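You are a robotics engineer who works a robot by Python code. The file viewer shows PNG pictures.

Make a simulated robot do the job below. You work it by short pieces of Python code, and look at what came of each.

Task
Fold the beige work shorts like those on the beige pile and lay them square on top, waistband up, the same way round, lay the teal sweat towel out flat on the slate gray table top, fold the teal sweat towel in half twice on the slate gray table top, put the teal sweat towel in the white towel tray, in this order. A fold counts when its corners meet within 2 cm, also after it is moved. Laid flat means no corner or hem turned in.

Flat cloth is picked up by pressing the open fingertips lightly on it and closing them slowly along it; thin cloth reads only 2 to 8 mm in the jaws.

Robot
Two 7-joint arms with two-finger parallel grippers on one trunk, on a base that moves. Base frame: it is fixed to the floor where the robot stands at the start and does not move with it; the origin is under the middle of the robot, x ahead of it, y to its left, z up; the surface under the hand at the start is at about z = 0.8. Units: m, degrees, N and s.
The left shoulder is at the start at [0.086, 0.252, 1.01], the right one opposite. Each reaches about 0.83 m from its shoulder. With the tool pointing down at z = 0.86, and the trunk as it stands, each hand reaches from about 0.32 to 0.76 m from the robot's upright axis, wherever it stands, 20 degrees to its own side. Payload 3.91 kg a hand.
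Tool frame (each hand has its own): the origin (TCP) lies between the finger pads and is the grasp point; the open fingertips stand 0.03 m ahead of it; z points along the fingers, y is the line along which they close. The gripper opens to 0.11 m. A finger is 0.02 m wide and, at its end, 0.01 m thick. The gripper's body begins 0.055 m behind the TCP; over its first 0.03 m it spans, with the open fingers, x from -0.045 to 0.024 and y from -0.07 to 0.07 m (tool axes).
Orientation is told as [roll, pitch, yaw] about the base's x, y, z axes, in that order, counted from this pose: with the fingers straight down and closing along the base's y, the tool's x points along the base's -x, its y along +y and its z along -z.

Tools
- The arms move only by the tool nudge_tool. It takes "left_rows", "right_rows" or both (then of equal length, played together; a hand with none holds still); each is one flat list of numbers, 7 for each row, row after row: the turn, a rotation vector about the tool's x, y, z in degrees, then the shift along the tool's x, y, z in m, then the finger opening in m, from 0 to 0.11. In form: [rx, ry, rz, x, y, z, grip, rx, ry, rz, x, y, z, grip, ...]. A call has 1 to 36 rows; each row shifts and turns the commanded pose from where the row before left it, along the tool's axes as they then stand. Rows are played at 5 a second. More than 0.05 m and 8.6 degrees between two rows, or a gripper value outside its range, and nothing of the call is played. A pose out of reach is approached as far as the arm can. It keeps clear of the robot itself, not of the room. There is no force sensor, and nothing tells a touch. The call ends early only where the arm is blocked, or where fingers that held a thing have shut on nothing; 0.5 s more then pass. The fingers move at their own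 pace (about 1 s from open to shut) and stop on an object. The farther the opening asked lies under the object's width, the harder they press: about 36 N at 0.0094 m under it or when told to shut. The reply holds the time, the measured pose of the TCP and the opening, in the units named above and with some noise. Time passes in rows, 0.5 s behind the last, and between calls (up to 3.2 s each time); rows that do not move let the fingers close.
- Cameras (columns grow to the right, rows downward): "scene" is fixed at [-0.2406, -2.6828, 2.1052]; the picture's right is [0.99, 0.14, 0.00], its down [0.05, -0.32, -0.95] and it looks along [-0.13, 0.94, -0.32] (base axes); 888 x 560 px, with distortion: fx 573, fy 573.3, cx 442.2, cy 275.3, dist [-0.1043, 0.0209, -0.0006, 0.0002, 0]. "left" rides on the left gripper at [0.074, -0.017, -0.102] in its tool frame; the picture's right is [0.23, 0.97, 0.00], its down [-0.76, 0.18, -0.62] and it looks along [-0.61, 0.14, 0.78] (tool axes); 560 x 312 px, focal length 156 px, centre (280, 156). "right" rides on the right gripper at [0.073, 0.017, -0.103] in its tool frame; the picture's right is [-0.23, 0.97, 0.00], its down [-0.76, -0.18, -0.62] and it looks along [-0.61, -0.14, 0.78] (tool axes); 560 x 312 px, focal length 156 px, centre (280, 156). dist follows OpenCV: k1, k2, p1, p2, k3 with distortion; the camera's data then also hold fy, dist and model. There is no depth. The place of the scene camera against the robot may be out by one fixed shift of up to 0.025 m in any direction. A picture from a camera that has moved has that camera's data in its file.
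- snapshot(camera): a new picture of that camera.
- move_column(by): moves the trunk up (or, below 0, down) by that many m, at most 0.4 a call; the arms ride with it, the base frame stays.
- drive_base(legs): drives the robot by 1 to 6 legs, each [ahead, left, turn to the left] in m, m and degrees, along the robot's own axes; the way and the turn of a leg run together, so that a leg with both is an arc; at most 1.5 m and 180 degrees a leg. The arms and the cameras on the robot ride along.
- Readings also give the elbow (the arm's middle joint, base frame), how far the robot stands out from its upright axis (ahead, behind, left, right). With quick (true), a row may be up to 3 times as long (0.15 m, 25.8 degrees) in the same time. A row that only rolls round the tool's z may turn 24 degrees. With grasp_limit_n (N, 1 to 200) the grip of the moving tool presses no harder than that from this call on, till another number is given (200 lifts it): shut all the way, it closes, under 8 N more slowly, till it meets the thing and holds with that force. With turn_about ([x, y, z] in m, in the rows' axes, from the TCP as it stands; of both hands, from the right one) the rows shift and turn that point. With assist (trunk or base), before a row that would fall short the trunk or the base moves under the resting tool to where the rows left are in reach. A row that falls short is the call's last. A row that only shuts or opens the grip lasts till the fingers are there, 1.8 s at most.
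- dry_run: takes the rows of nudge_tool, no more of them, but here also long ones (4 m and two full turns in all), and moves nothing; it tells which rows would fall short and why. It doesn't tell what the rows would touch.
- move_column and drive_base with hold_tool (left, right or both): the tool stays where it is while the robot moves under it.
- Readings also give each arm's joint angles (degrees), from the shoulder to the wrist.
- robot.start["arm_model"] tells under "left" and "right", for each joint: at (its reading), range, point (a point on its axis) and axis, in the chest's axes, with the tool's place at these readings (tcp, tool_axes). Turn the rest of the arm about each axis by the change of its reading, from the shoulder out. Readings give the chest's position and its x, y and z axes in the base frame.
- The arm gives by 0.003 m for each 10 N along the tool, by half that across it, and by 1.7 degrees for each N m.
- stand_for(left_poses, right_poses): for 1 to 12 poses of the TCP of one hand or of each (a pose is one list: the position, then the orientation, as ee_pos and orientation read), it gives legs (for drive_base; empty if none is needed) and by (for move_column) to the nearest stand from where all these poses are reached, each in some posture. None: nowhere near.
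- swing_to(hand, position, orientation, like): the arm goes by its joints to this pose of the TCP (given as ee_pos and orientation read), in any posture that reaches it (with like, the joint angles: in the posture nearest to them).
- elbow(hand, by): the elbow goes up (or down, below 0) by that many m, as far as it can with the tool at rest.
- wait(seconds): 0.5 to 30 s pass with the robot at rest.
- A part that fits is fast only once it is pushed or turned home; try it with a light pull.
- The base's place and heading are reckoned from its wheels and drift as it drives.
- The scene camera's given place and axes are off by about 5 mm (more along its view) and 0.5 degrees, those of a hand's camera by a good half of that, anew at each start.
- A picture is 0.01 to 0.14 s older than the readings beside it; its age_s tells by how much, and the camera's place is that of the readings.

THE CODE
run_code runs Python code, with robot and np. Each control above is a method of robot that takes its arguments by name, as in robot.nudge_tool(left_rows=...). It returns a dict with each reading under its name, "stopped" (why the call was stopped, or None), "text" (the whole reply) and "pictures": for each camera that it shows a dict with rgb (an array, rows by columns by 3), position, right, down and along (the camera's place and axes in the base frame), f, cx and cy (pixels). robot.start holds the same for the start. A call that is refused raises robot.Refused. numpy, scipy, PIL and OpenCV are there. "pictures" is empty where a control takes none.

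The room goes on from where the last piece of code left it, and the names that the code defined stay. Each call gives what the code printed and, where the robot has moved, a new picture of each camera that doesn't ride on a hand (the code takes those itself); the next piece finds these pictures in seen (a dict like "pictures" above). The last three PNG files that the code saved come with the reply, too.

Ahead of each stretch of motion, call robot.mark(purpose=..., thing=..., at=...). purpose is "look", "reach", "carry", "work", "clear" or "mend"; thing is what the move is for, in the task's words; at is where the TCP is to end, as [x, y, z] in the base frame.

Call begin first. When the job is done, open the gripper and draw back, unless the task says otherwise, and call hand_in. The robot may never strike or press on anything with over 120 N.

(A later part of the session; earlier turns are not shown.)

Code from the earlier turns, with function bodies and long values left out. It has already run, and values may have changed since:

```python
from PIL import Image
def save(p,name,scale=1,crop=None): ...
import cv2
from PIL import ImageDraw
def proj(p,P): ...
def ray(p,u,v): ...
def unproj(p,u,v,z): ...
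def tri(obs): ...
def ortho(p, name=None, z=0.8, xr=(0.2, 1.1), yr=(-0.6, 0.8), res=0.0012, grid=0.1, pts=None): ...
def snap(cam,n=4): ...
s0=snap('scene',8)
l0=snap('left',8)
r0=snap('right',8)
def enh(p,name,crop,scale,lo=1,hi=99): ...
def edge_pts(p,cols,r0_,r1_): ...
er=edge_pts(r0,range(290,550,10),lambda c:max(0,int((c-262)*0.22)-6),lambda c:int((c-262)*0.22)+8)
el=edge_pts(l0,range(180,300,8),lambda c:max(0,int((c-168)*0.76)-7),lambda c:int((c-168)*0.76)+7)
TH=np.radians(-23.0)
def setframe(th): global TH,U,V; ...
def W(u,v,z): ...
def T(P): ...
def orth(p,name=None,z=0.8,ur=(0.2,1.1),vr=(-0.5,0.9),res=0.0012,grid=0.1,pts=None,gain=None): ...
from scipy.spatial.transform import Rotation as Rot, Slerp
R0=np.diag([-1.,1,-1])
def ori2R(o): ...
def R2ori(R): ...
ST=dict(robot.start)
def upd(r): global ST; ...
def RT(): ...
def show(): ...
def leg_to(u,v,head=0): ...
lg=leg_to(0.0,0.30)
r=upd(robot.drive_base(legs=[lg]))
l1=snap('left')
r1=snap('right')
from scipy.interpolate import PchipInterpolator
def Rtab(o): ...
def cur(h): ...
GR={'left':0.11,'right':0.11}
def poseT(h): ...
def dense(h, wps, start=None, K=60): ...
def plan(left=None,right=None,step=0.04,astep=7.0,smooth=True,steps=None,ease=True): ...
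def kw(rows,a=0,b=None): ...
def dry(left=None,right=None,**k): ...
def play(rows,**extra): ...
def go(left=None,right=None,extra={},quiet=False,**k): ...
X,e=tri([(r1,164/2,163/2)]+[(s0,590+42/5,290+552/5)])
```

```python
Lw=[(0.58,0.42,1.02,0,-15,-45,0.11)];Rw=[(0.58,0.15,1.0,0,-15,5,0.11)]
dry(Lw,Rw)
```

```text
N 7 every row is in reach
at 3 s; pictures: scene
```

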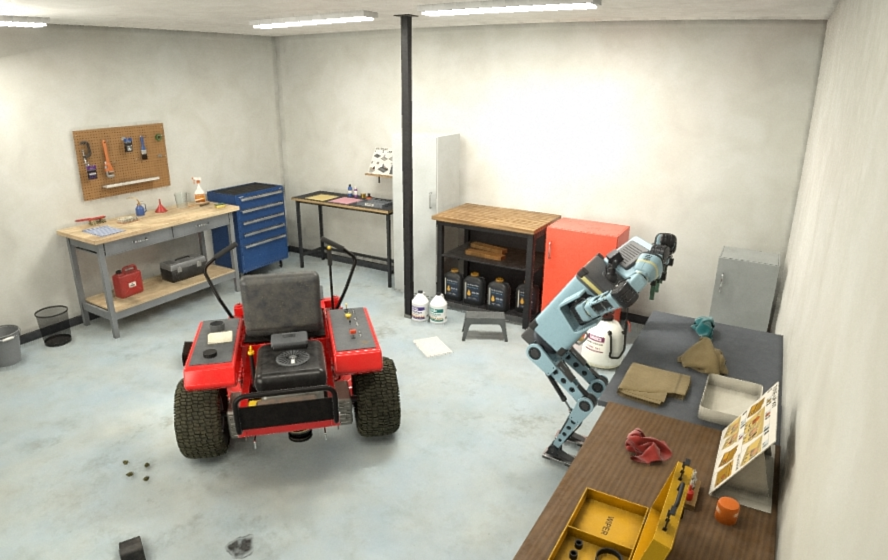

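```python
robot.mark(purpose='reach',thing='beige work shorts',at=W(0.58,0.15,1.0).tolist())
go(Lw,Rw)
l2=snap('left');r2=snap('right')
def hv(p,name,scale=2.4,crop=(0,0,560,215),g=None):
    a=p['rgb'][crop[1]:crop[3],crop[0]:crop[2]]
    if g: a=np.clip((a.astype(float)-g[0])*255/(g[1]-g[0]),0,255).astype(np.uint8)
    im=Image.fromarray(a); im=im.resize((int(im.width*scale),int(im.height*scale)),Image.BICUBIC)
    D=ImageDraw.Draw(im); st=20 if scale>3 else 50
    for c in range(int(np.ceil(crop[0]/st)*st),crop[2],st):
        x=(c-crop[0]+0.5)*scale; D.line([(x,0),(x,6)],fill='yellow'); D.text((x+2,4),str(c),fill='yellow')
    for c in range(int(np.ceil(crop[1]/st)*st),crop[3],st):
        x=(c-crop[1]+0.5)*scale; D.line([(0,x),(6,x)],fill='yellow'); D.text((8,x-5),str(c),fill='yellow')
    im.save(name)
hv(l2,'l.png');hv(r2,'r.png')
```

```text
left [0.5801 0.419  1.0195] [  0.2 -14.9 -45.3] w 0.1099 q [139.0, 28.9, -76.6, 86.1, 97.3, -96.2, 14.4]
right [0.5794 0.1484 0.9996] [  0.2 -14.7   4.9] w 0.1099 q [144.9, 32.6, -87.8, 92.2, -84.9, 93.6, -124.6]
base [-0.     0.298] 0.3 t 4.9 stopped None chest [0.069 0.299 1.022] [-0.27, 0.245]
at 5 s; pictures: scene, l.png, r.png
```

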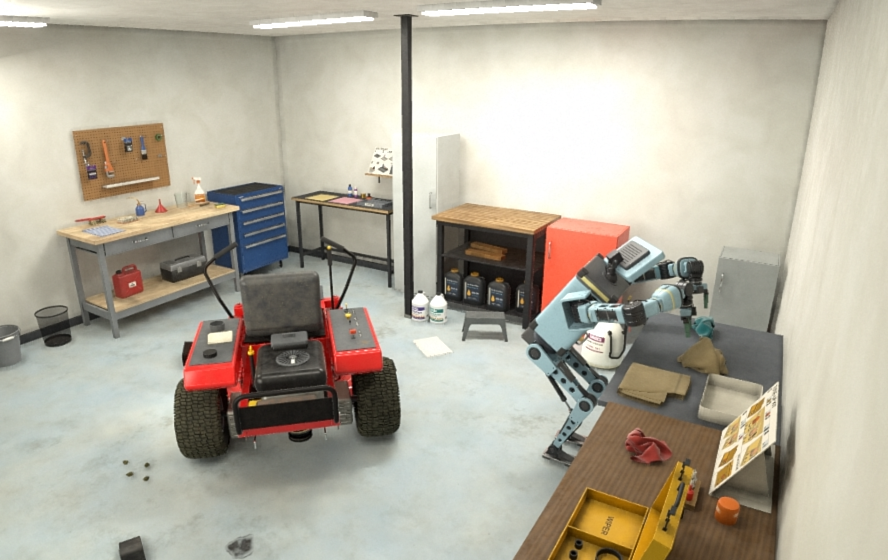

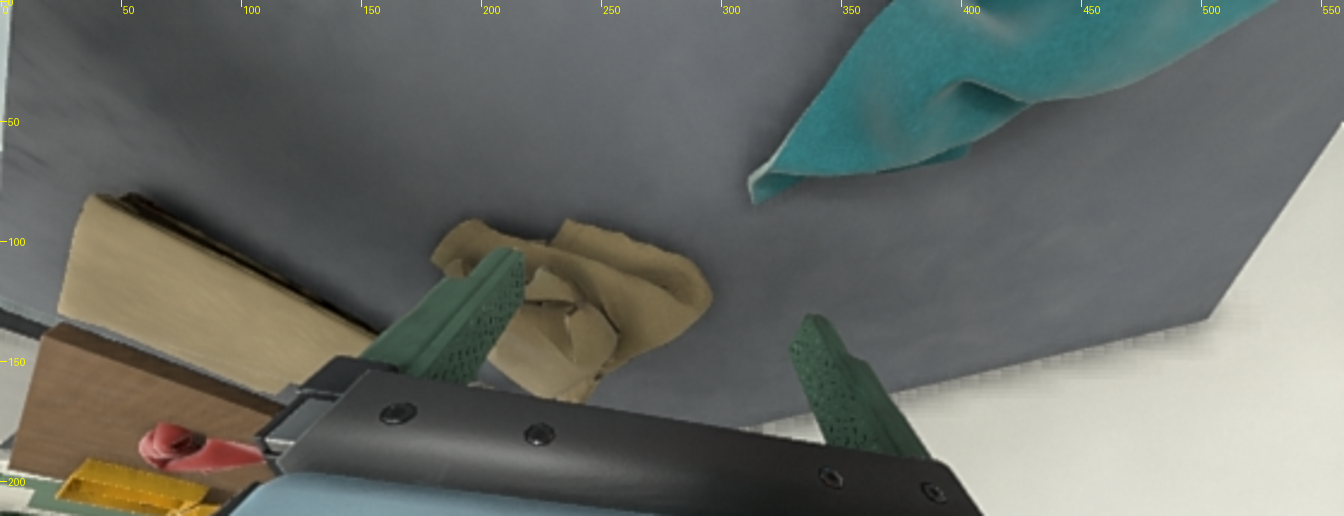

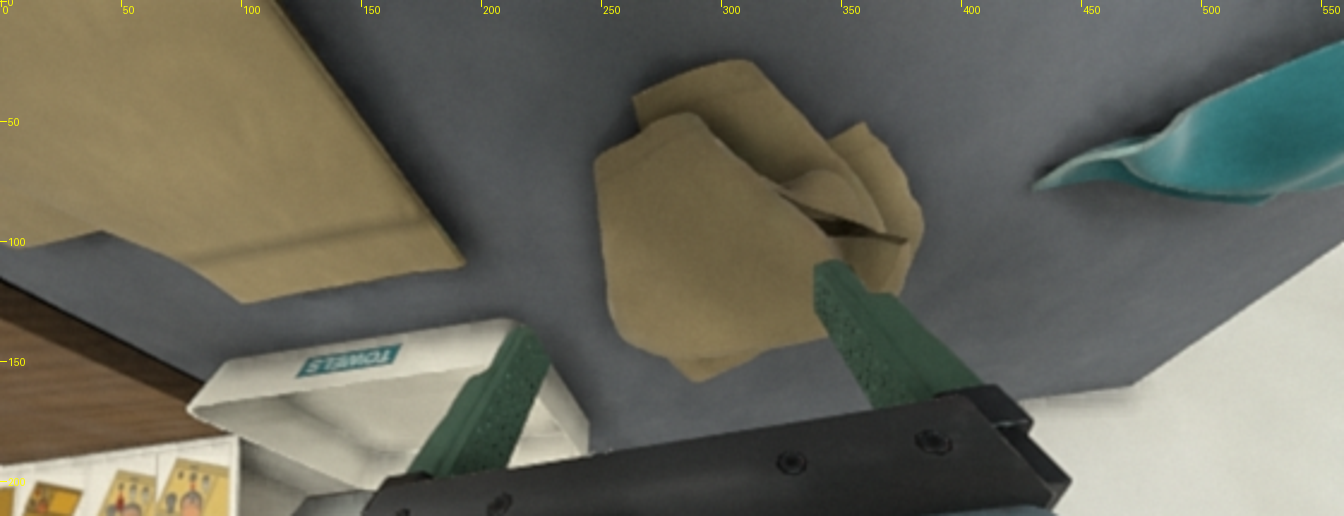

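```python
l2=snap('left',10);r2=snap('right',10);s2=snap('scene',10)
hv(l2,'l.png',8,(170,80,305,175),g=(40,170));hv(r2,'r.png',7,(240,15,395,165),g=(40,170))
hv(s2,'s.png',14,(670,328,740,382),g=(40,190))
```

```text
at 5 s; pictures: l.png, r.png, s.png
```

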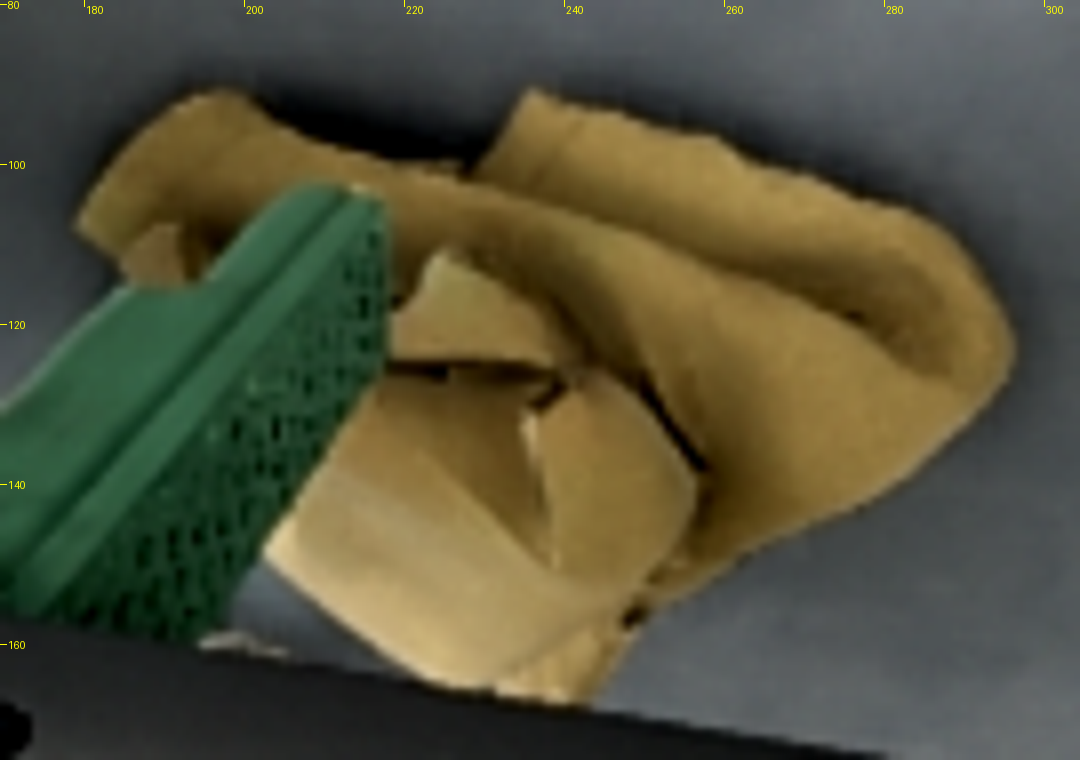

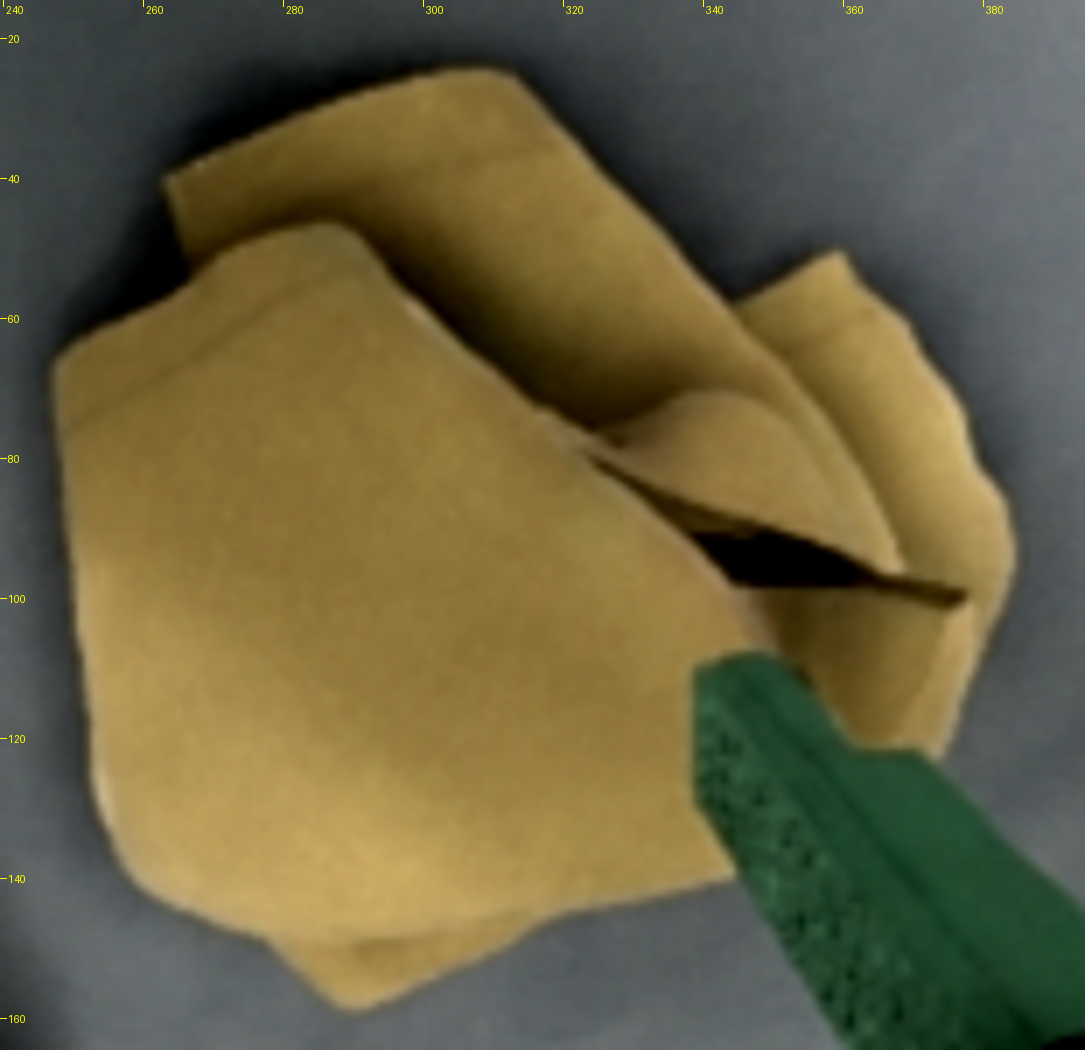

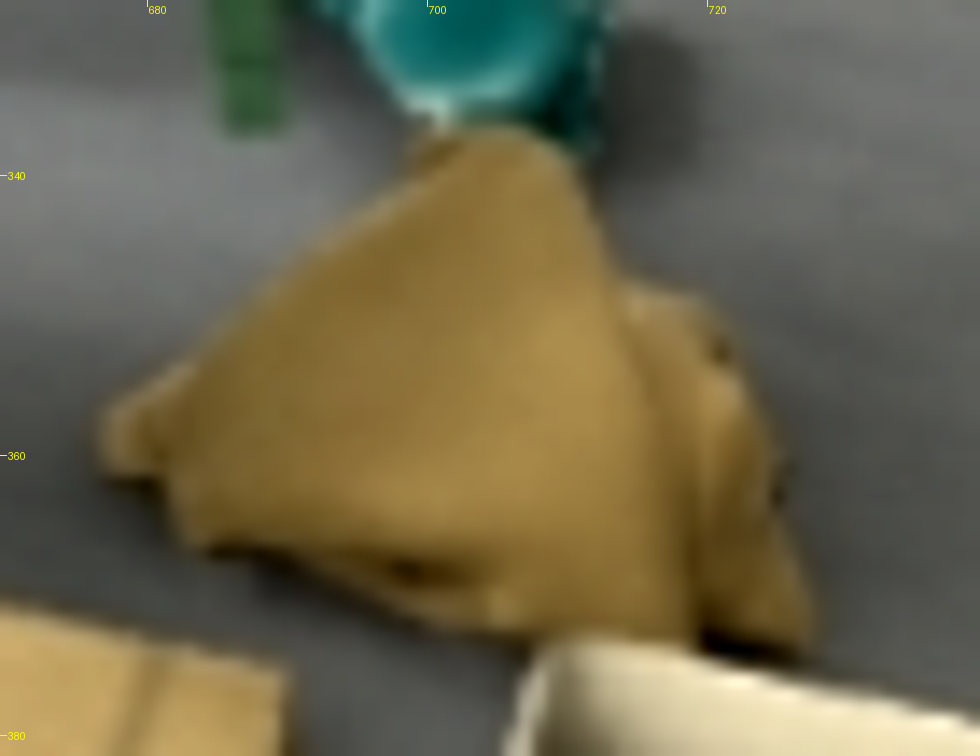

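```python
def tt(name,obs):
    X,e=tri(obs); print(name,T(X).round(4),e); return T(X)
A=tt('A',[(r2,247.5,66.5),(r1,270+97/9-.5,105+272/9-.5),(l1,110+130/8-.5,95+146/8-.5)])
B=tt('B',[(r2,263,40),(l2,179,107),(l1,110+207/8-.5,95+90/8-.5),(r1,270+175/9-.5,105+180/9-.5)])
C=tt('C',[(r2,359.5,50.5),(l2,236,90.5),(r1,270+607/9-.5,105+188/9-.5)])
tt('apex2',[(r2,310,24.5),(l2,197,90.5),(r1,270+370/9-.5,105+115/9-.5)])
tt('apex1',[(r2,287,46.5),(l2,191.5,107.5),(l1,110+320/8-.5,95+150/8-.5)])
tt('left bend',[(r2,384.5,92),(l2,296,122)])
tt('flap',[(r2,342,70.5),(l2,225,111)])
tt('flapcorner',[(r2,378,100),(l2,256,139)])
tt('towel tip',[(r2,430,78),(l2,313,84.5)])
tt('pile far-left',[(r2,193.5,110.5),(r1,502/2-.25,313/2-.25),(l1,165/2-.25,247/2-.25)])
tt('pile far-right',[(r2,101,126),(r0,120+494/6-.5,797/6-.5)])
tt('pile notch',[(r2,42.5,95.5),(r0,120+425/6-.5,660/6-.5)])
tt('table far left',[(r2,471,160),(l2,503,132),(r1,902/2,376/2)])
orth(r2,'r.png',z=0.81,ur=(0.5,0.9),vr=(0.0,0.5),res=0.0005,grid=0.05,gain=(40,170))
orth(l2,'l.png',z=0.81,ur=(0.5,0.9),vr=(0.0,0.5),res=0.0005,grid=0.05,gain=(40,170))
```

```text
A [0.585  0.102  0.8069] [0.0051, 0.0033, 0.0081]
B [0.5545 0.136  0.803 ] [0.005, 0.0065, 0.0058, 0.0051]
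C [0.5946 0.2859 0.8008] [0.003, 0.0054, 0.0024]
apex2 [0.5521 0.2073 0.7936] [0.0022, 0.0048, 0.0026]
apex1 [0.5663 0.1691 0.8065] [0.0058, 0.0022, 0.0045]
left bend [0.7007 0.3618 0.8052] [0.017, 0.017]
flap [0.6053 0.2512 0.8315] [0.0038, 0.0038]
flapcorner [0.6517 0.3001 0.8794] [0.0103, 0.0103]
towel tip [0.6606 0.4293 0.8043] [0.0038, 0.0038]
pile far-left [ 0.6389 -0.0175  0.8219] [0.0043, 0.0041, 0.0083]
pile far-right [ 0.642  -0.2076  0.826 ] [0.0007, 0.0007]
pile notch [ 0.5706 -0.2292  0.8267] [0.0011, 0.0011]
table far left [1.0154 0.7771 0.797 ] [0.0028, 0.0069, 0.0041]
at 5 s; pictures: r.png, l.png
```

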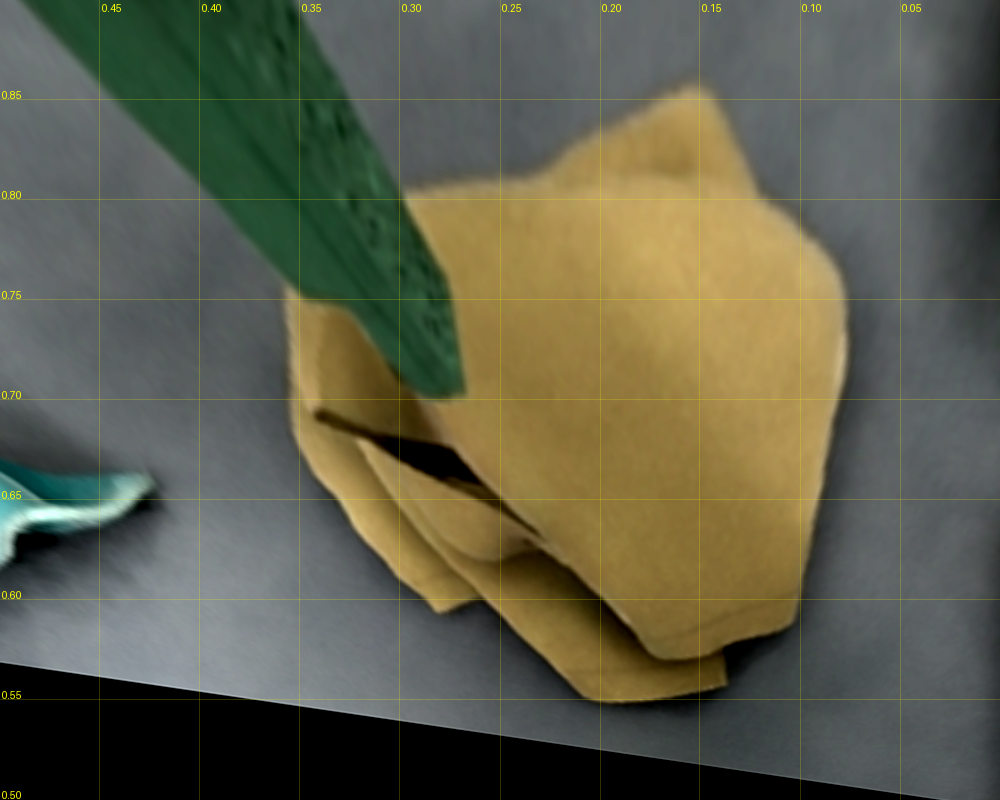

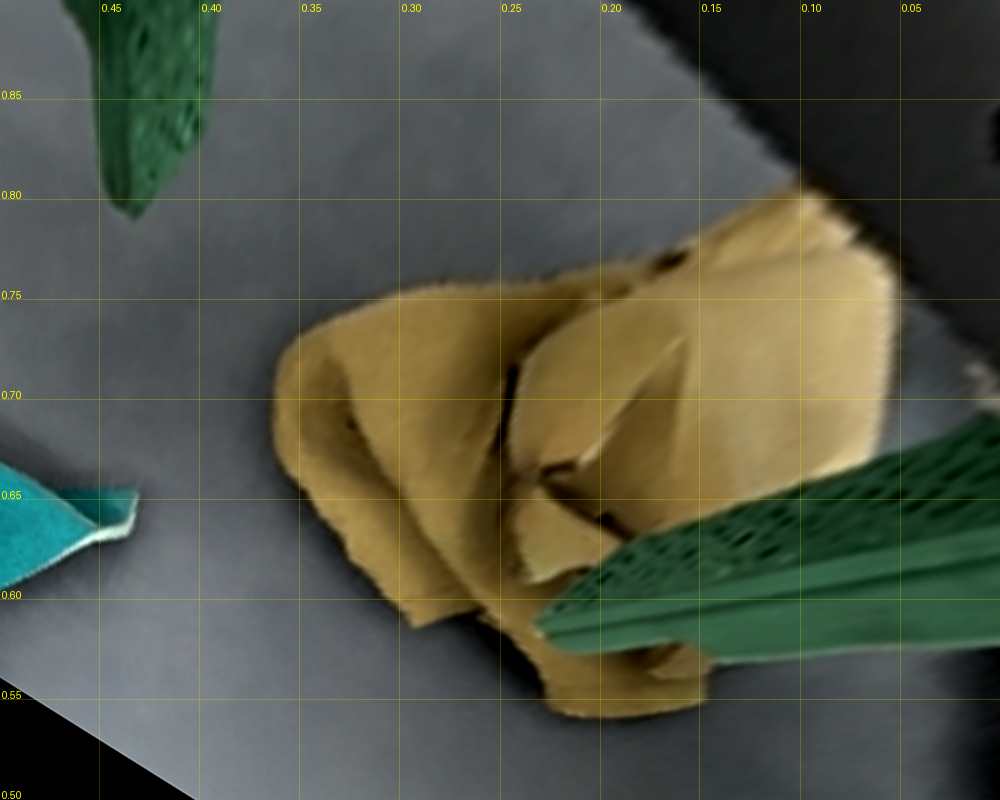

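```python
robot.mark(purpose='reach',thing='beige work shorts',at=W(0.61,0.112,0.83).tolist())
Rw=[(0.607,0.115,0.90,0,-3,0,0.07),(0.61,0.112,0.855,0,0,0,0.07)]
go(None,Rw)
r3=snap('right'); hv(r3,'r.png')
l3=snap('left'); hv(l3,'l.png')
```

```text
left [0.5799 0.4192 1.0198] [  0.2 -14.9 -45.1] w 0.1099 q [139.1, 29.0, -76.5, 86.2, 97.3, -96.3, 14.6]
right [0.611  0.112  0.8556] [ 0.  -0.3 -0. ] w 0.0703 q [131.7, 31.3, -94.1, 80.1, -84.6, 90.0, -131.2]
base [-0.     0.298] 0.3 t 6.2 stopped None chest [0.069 0.299 1.021] [-0.27, 0.245]
at 6 s; pictures: scene, r.png, l.png
```

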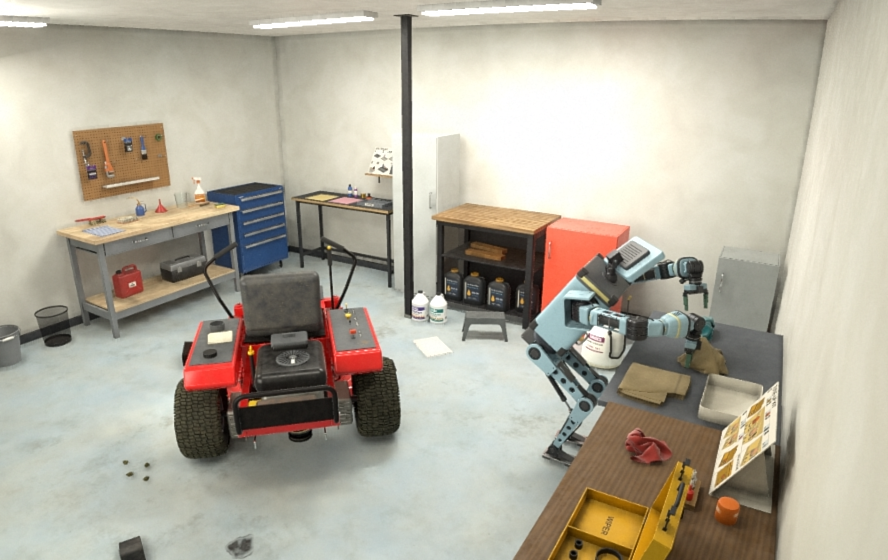

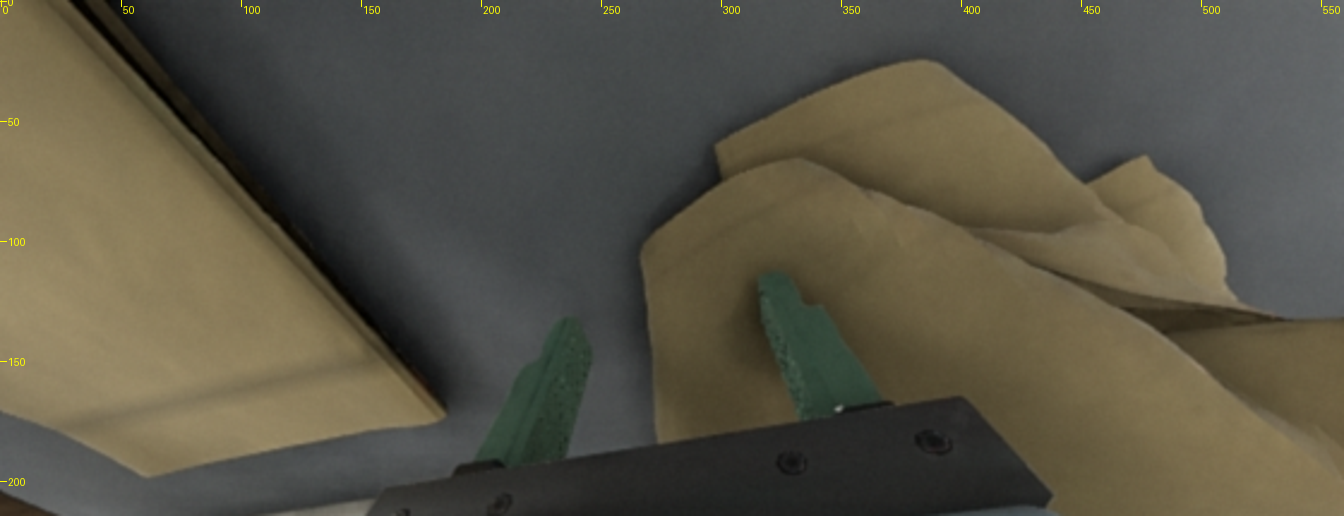

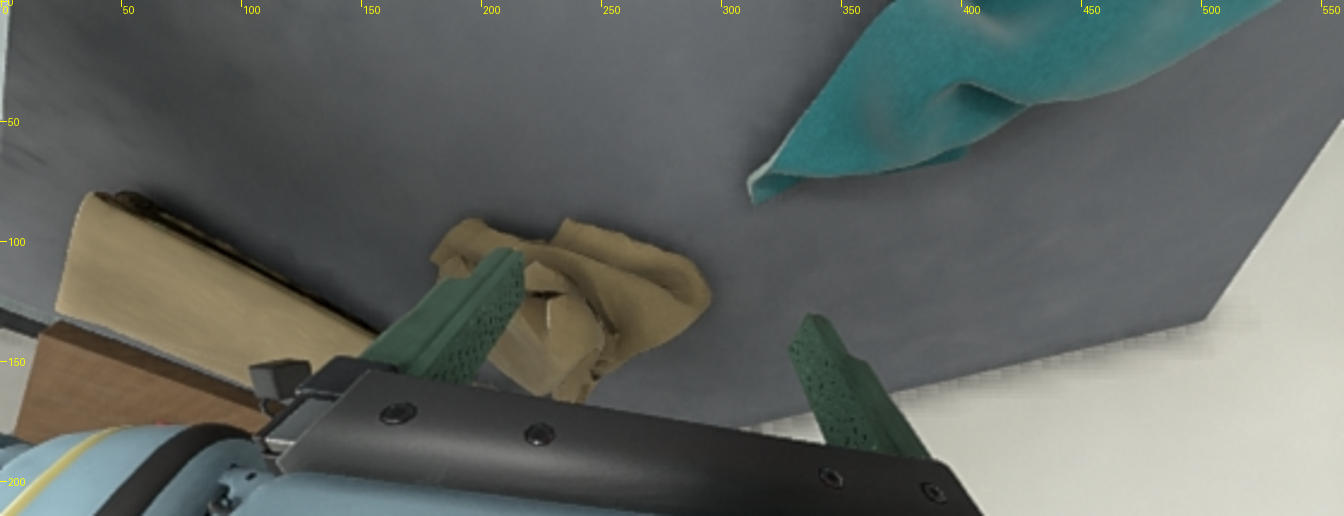

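```python
def down_to(h,z,g=None,uv=None):
    p=poseT(h); 
    if uv is not None: p[:2]=uv
    p[2]=z
    if g is not None: p[6]=g
    return [tuple(p)]
go(None,[(0.608,0.112,0.829,0,0,0,0.07)],step=0.012)
r3=snap('right'); hv(r3,'r.png')
```

```text
left [0.5789 0.4192 1.0204] [  0.2 -15.  -45.1] w 0.1099 q [139.1, 29.0, -76.5, 86.2, 97.3, -96.2, 14.6]
right [0.6086 0.1126 0.836 ] [ 0.6 -0.3 -0.1] w 0.07 q [129.7, 31.8, -94.4, 81.0, -85.7, 88.0, -130.8]
base [-0.     0.298] 0.3 t 7.2 stopped None chest [0.068 0.299 1.021] [-0.27, 0.245]
at 7 s; pictures: scene, r.png
```

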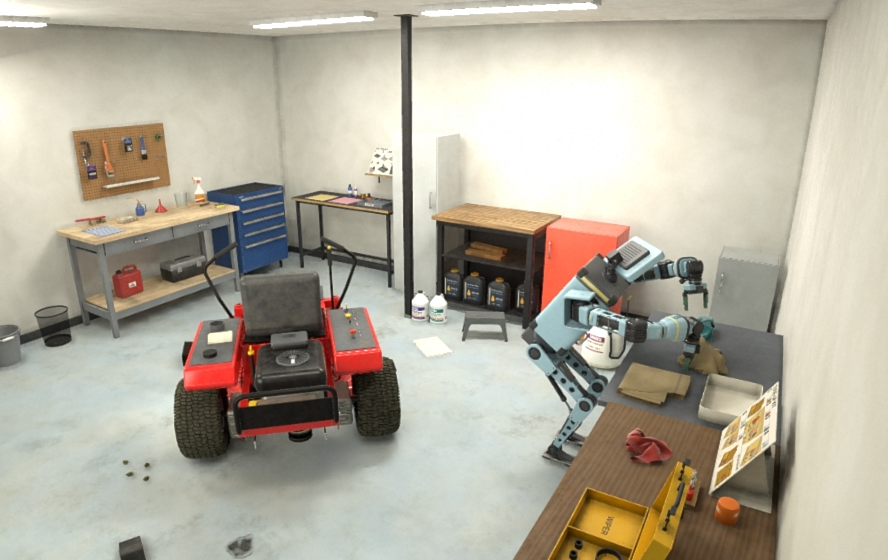

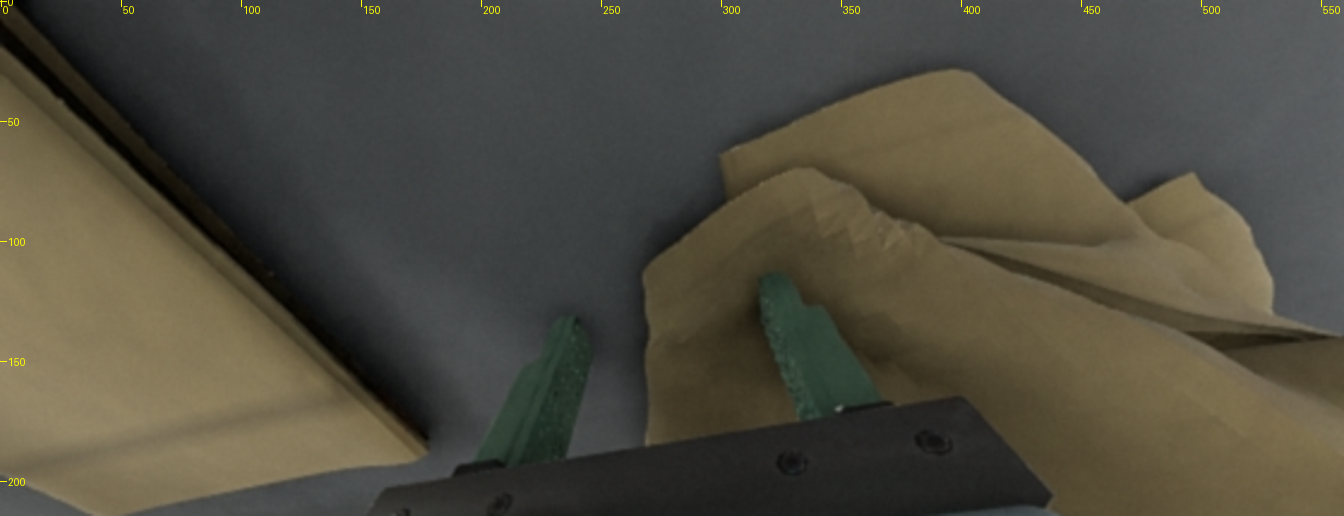

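```python
def close_rows(g0,n=7,dz=0.0,g1=0.0):
    gs=np.linspace(g0,0.012,n+1)[1:].tolist()+[g1]
    rows=np.zeros((len(gs),7)); rows[:,6]=gs; rows[0,5]=-dz
    return rows
play({'right':close_rows(0.07,6,0.002)}); show()
r3=snap('right'); hv(r3,'r.png')
```

```text
left [0.5794 0.4194 1.0201] [  0.2 -15.  -45.1] w 0.1099 q [139.1, 29.0, -76.5, 86.2, 97.4, -96.3, 14.6]
right [0.6079 0.1126 0.8356] [ 0.5 -0.4  0. ] w 0.0066 q [129.7, 31.9, -94.4, 81.3, -85.9, 88.0, -130.7]
base [-0.     0.298] 0.3 t 14.5 stopped None chest [0.069 0.299 1.021] [-0.27, 0.245]
at 15 s; pictures: scene, r.png
```

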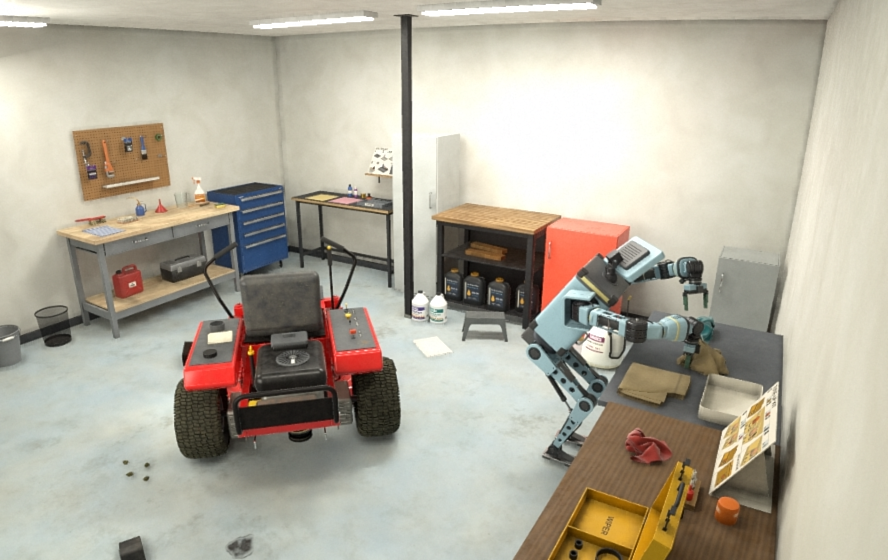

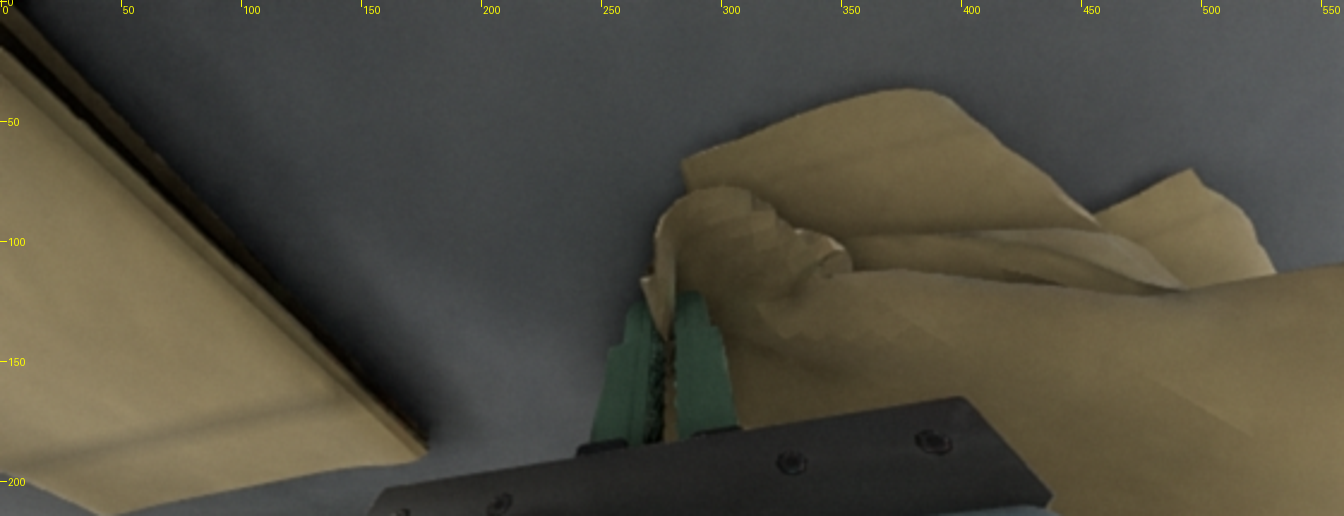

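```python
robot.mark(purpose='work',thing='beige work shorts',at=W(0.58,0.06,1.02).tolist())
go([(0.59,0.40,1.0,0,-12,-25,0.09),(0.60,0.36,0.97,0,-8,0,0.07)],[(0.605,0.10,0.90,0,0,0,0.0),(0.58,0.06,1.02,0,0,0,0.0)],step=0.03)
l3=snap('left'); hv(l3,'l.png');r3=snap('right'); hv(r3,'r.png'); s3=snap('scene'); hv(s3,'s.png',5,(590,250,810,430))
```

```text
left [0.6007 0.3595 0.9701] [-0.  -7.7  0.3] w 0.0689 q [138.2, 14.6, -83.9, 74.2, 93.0, -98.6, 60.2]
right [0.5813 0.0615 1.0162] [-0.5  0.4  0. ] w 0.0059 q [145.7, 35.9, -88.3, 78.5, -76.1, 107.2, -135.0]
base [-0.     0.298] 0.3 t 16.7 stopped None chest [0.069 0.299 1.022] [-0.27, 0.245]
at 17 s; pictures: scene, l.png, r.png, s.png
```

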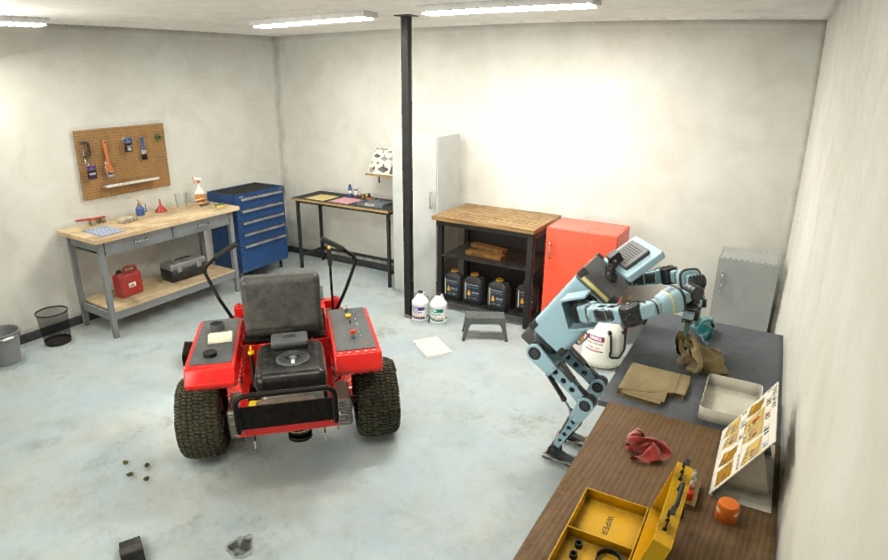

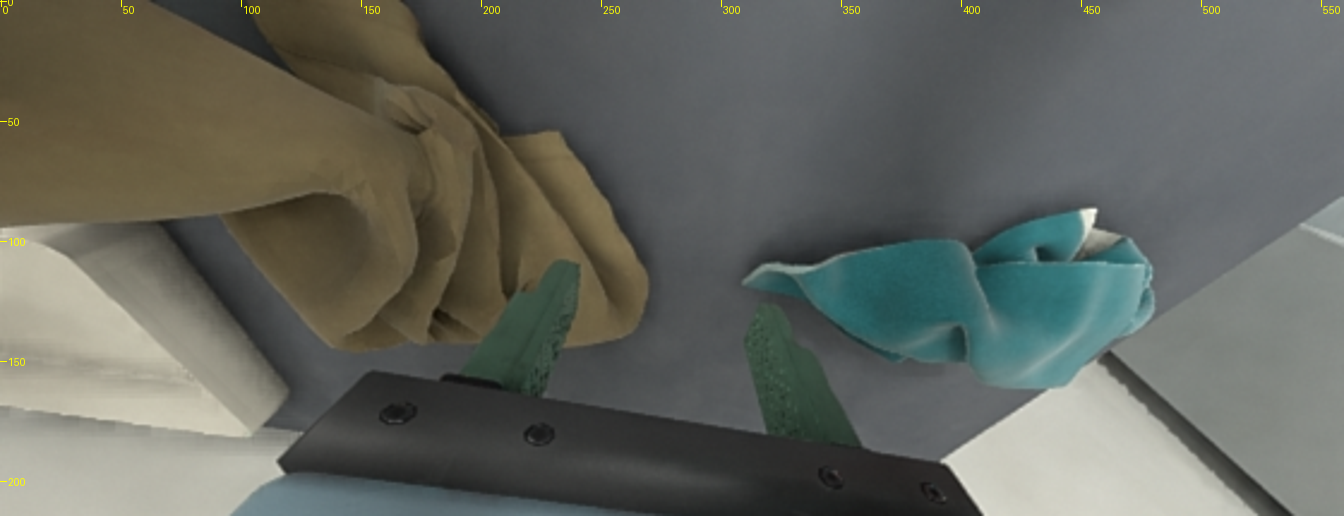

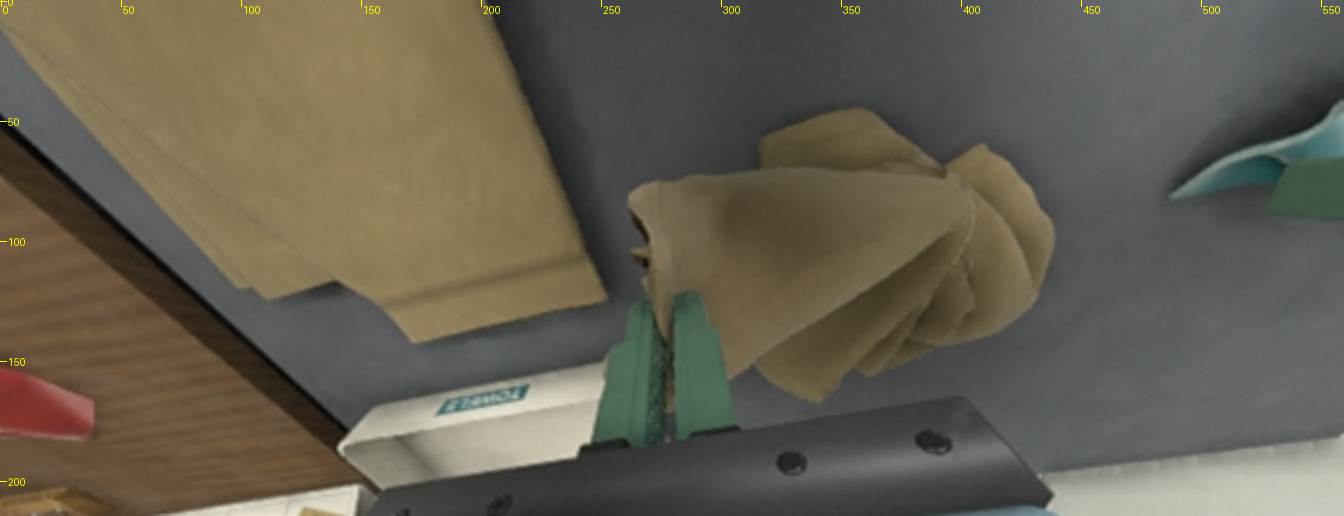

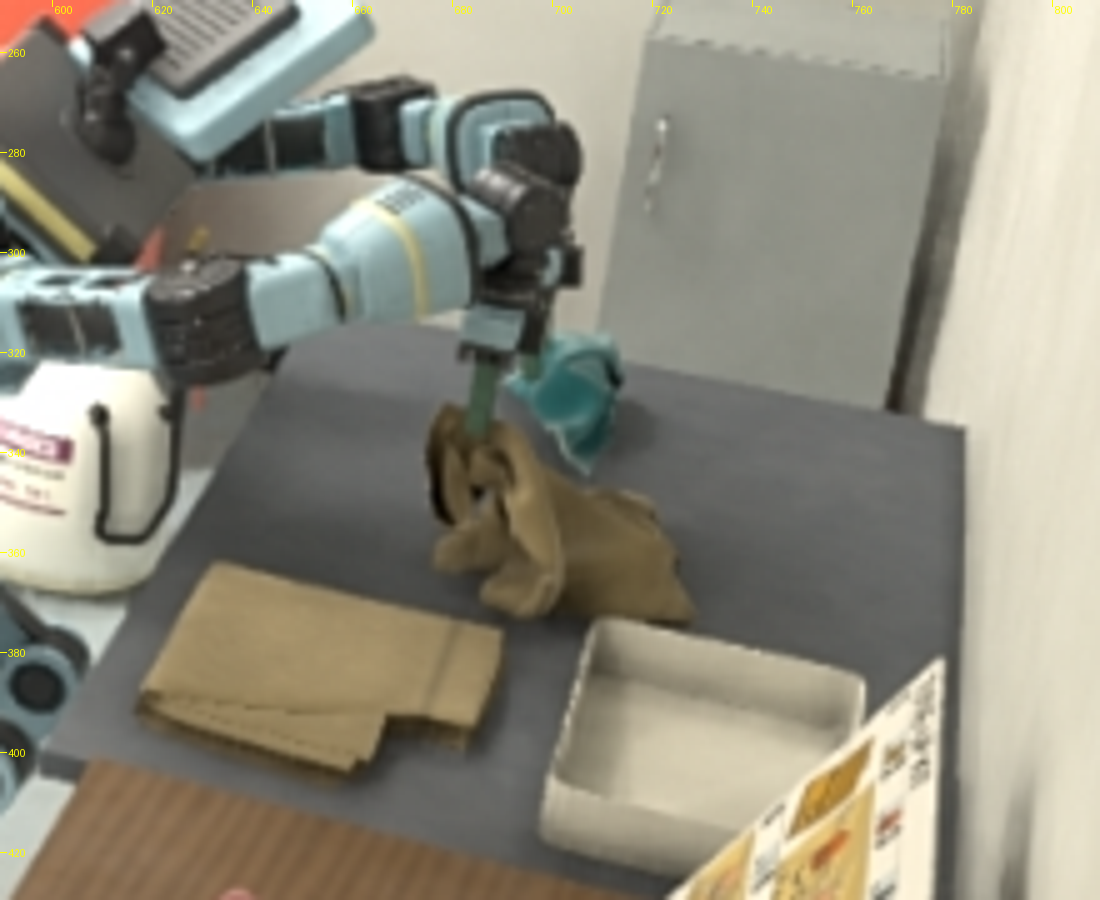

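```python
l3=snap('left',8);r3=snap('right',8); s3=snap('scene',8)
hv(l3,'l.png',4.5,(0,0,290,160),g=(30,150));hv(r3,'r.png',6,(245,30,450,180),g=(30,170)); hv(s3,'s.png',14,(665,320,740,382),g=(20,180))
```

```text
at 17 s; pictures: l.png, r.png, s.png
```

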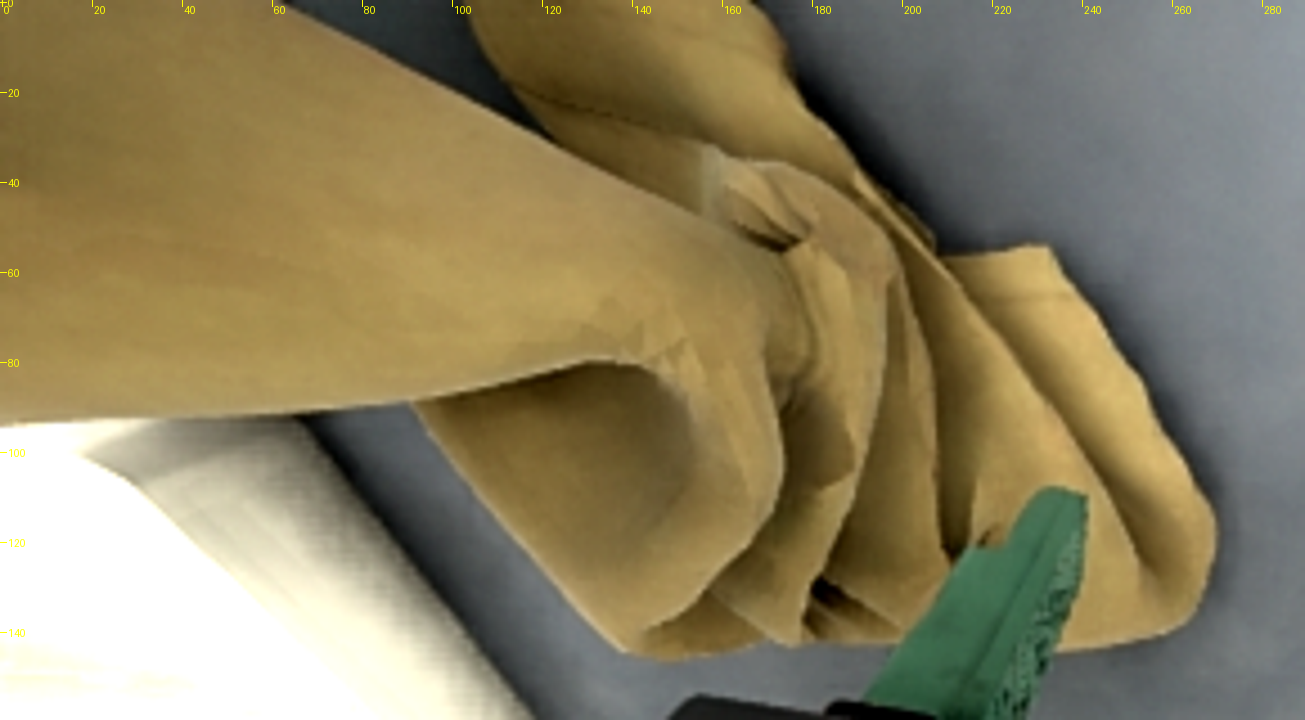

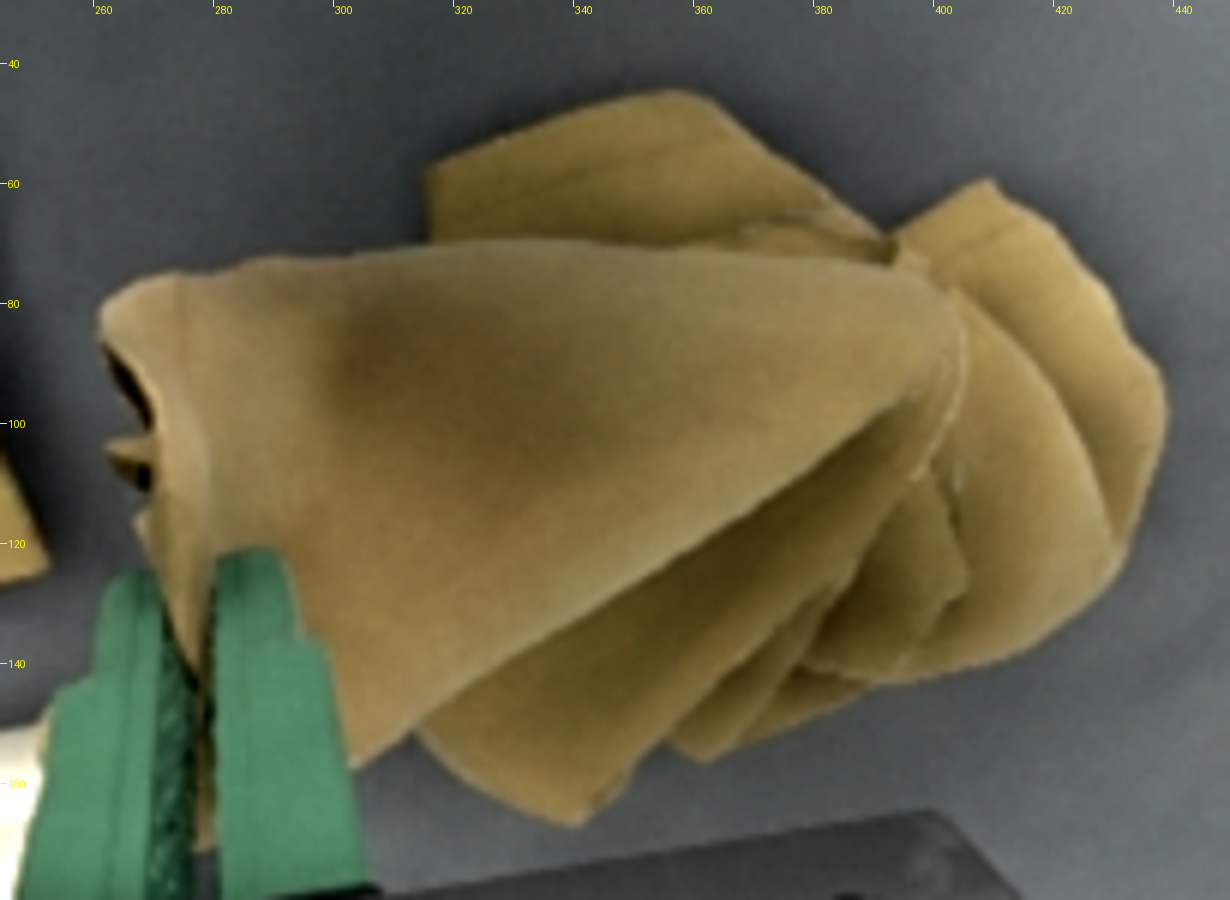

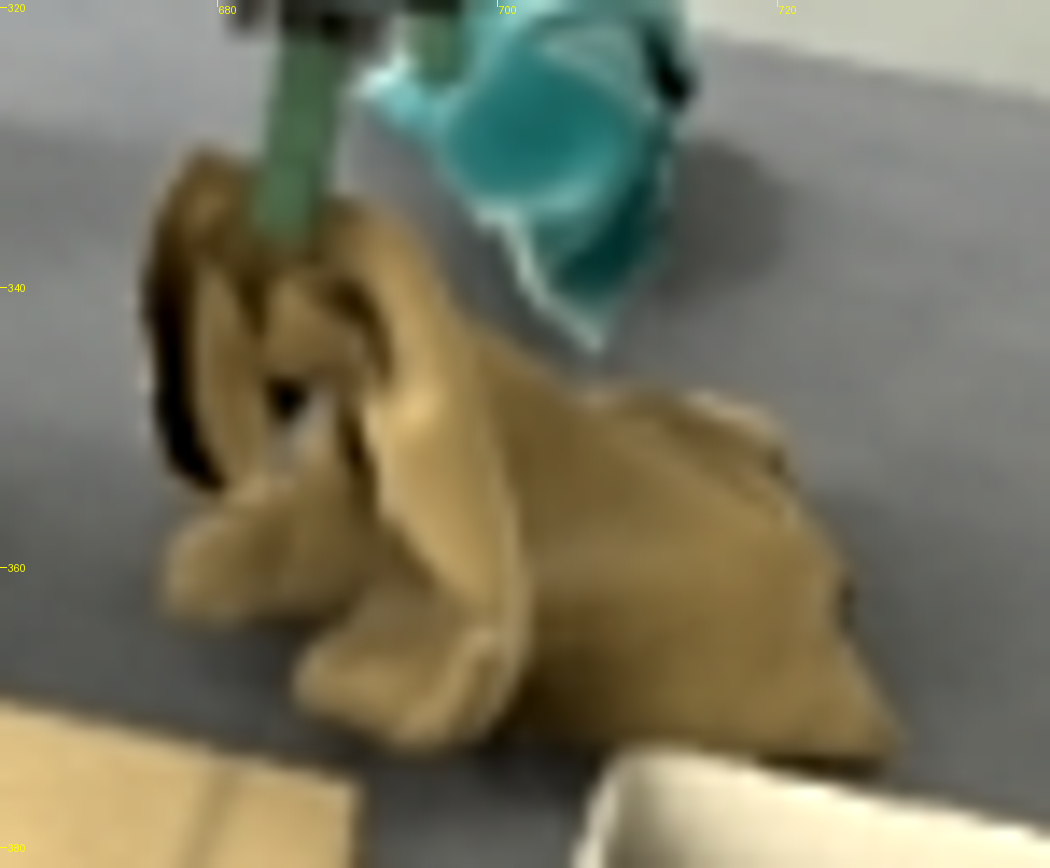

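```python
CMD={}
def sync(*hs):
    for h in (hs or('left','right')): CMD[h]=(np.array(ST[h+'_ee_pos'],float),ori2R(ST[h+'_orientation']))
def meas(h): return np.array(ST[h+'_ee_pos'],float),ori2R(ST[h+'_orientation'])
def cur(h): return CMD[h]
sync()
def play(rows,**extra):
    N=len(next(iter(rows.values())))
    for a in range(0,N,36):
        r=upd(robot.nudge_tool(**kw(rows,a,a+36),**extra))
        for h in rows:
            GR[h]=float(rows[h][min(a+35,N-1),6]); p,R=CMD[h]
            for row in rows[h][a:a+36]:
                p=p+R@row[3:6]; R=R@Rot.from_rotvec(np.radians(row[:3])).as_matrix()
            CMD[h]=(p,R)
        if r['stopped']: print('STOPPED',r['text']); sync(); break
    return r
def show():
    for h in('left','right'):
        o=R2ori(RT().T@ori2R(ST[h+'_orientation']))
        print(h,T(ST[h+'_ee_pos']).round(4),o.round(1),'lag mm',((T(ST[h+'_ee_pos'])-T(CMD[h][0]))*1000).round(1),'w',ST[h+'_gripper_width'],'q',ST[h+'_joint angles'])
    b=ST['robot x, y, heading']; print('base',T([b[0],b[1],0])[:2].round(3),round(b[2]-np.degrees(TH),2),'t',ST['time'],'stopped',ST['stopped'],'chest',T(ST['chest position']).round(3),ST['trunk travel left (down, up)'])
C=tt('C',[(l3,232,54.5),(r3,409.5,59.5)])
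for q in[(232,54.5),(209,56),(238,65),(253,84),(269,115),(218,67),(230,82)]: print(q,T(unproj(l3,*q,0.803)).round(4))
```

```text
C [0.5899 0.2807 0.8065] [0.0026, 0.0026]
(232, 54.5) [0.5882 0.2799 0.803 ]
(209, 56) [0.5981 0.2473 0.803 ]
(238, 65) [0.6    0.2889 0.803 ]
(253, 84) [0.6224 0.3138 0.803 ]
(269, 115) [0.672  0.3492 0.803 ]
(218, 67) [0.61   0.2593 0.803 ]
(230, 82) [0.6282 0.2772 0.803 ]
at 17 s; pictures: none, as the robot has not moved
```

```python
robot.mark(purpose='reach',thing='beige work shorts',at=W(0.61,0.301,0.831).tolist())
Lw=[(0.606,0.308,0.885,0,0,36,0.052),(0.609,0.302,0.845,0,0,42,0.052),(0.609,0.302,0.830,0,0,42,0.052)]
go(Lw,None,steps=[0.04,0.025,0.01])
l4=snap('left'); hv(l4,'l.png')
```

```text
left [0.609  0.3018 0.8329] [-0.4 -0.2 41.7] lag mm [ 0.  -0.2  2.9] w 0.0508 q [127.0, 4.2, -90.7, 62.2, 91.6, -90.0, 99.5]
right [0.581  0.0615 1.0163] [-0.5  0.3 -0. ] lag mm [-0.3 -0.   0.1] w 0.0059 q [145.8, 35.9, -88.3, 78.5, -76.1, 107.2, -135.0]
base [-0.     0.298] 0.3 t 19.2 stopped None chest [0.069 0.299 1.021] [-0.27, 0.245]
at 20 s; pictures: scene, l.png
```

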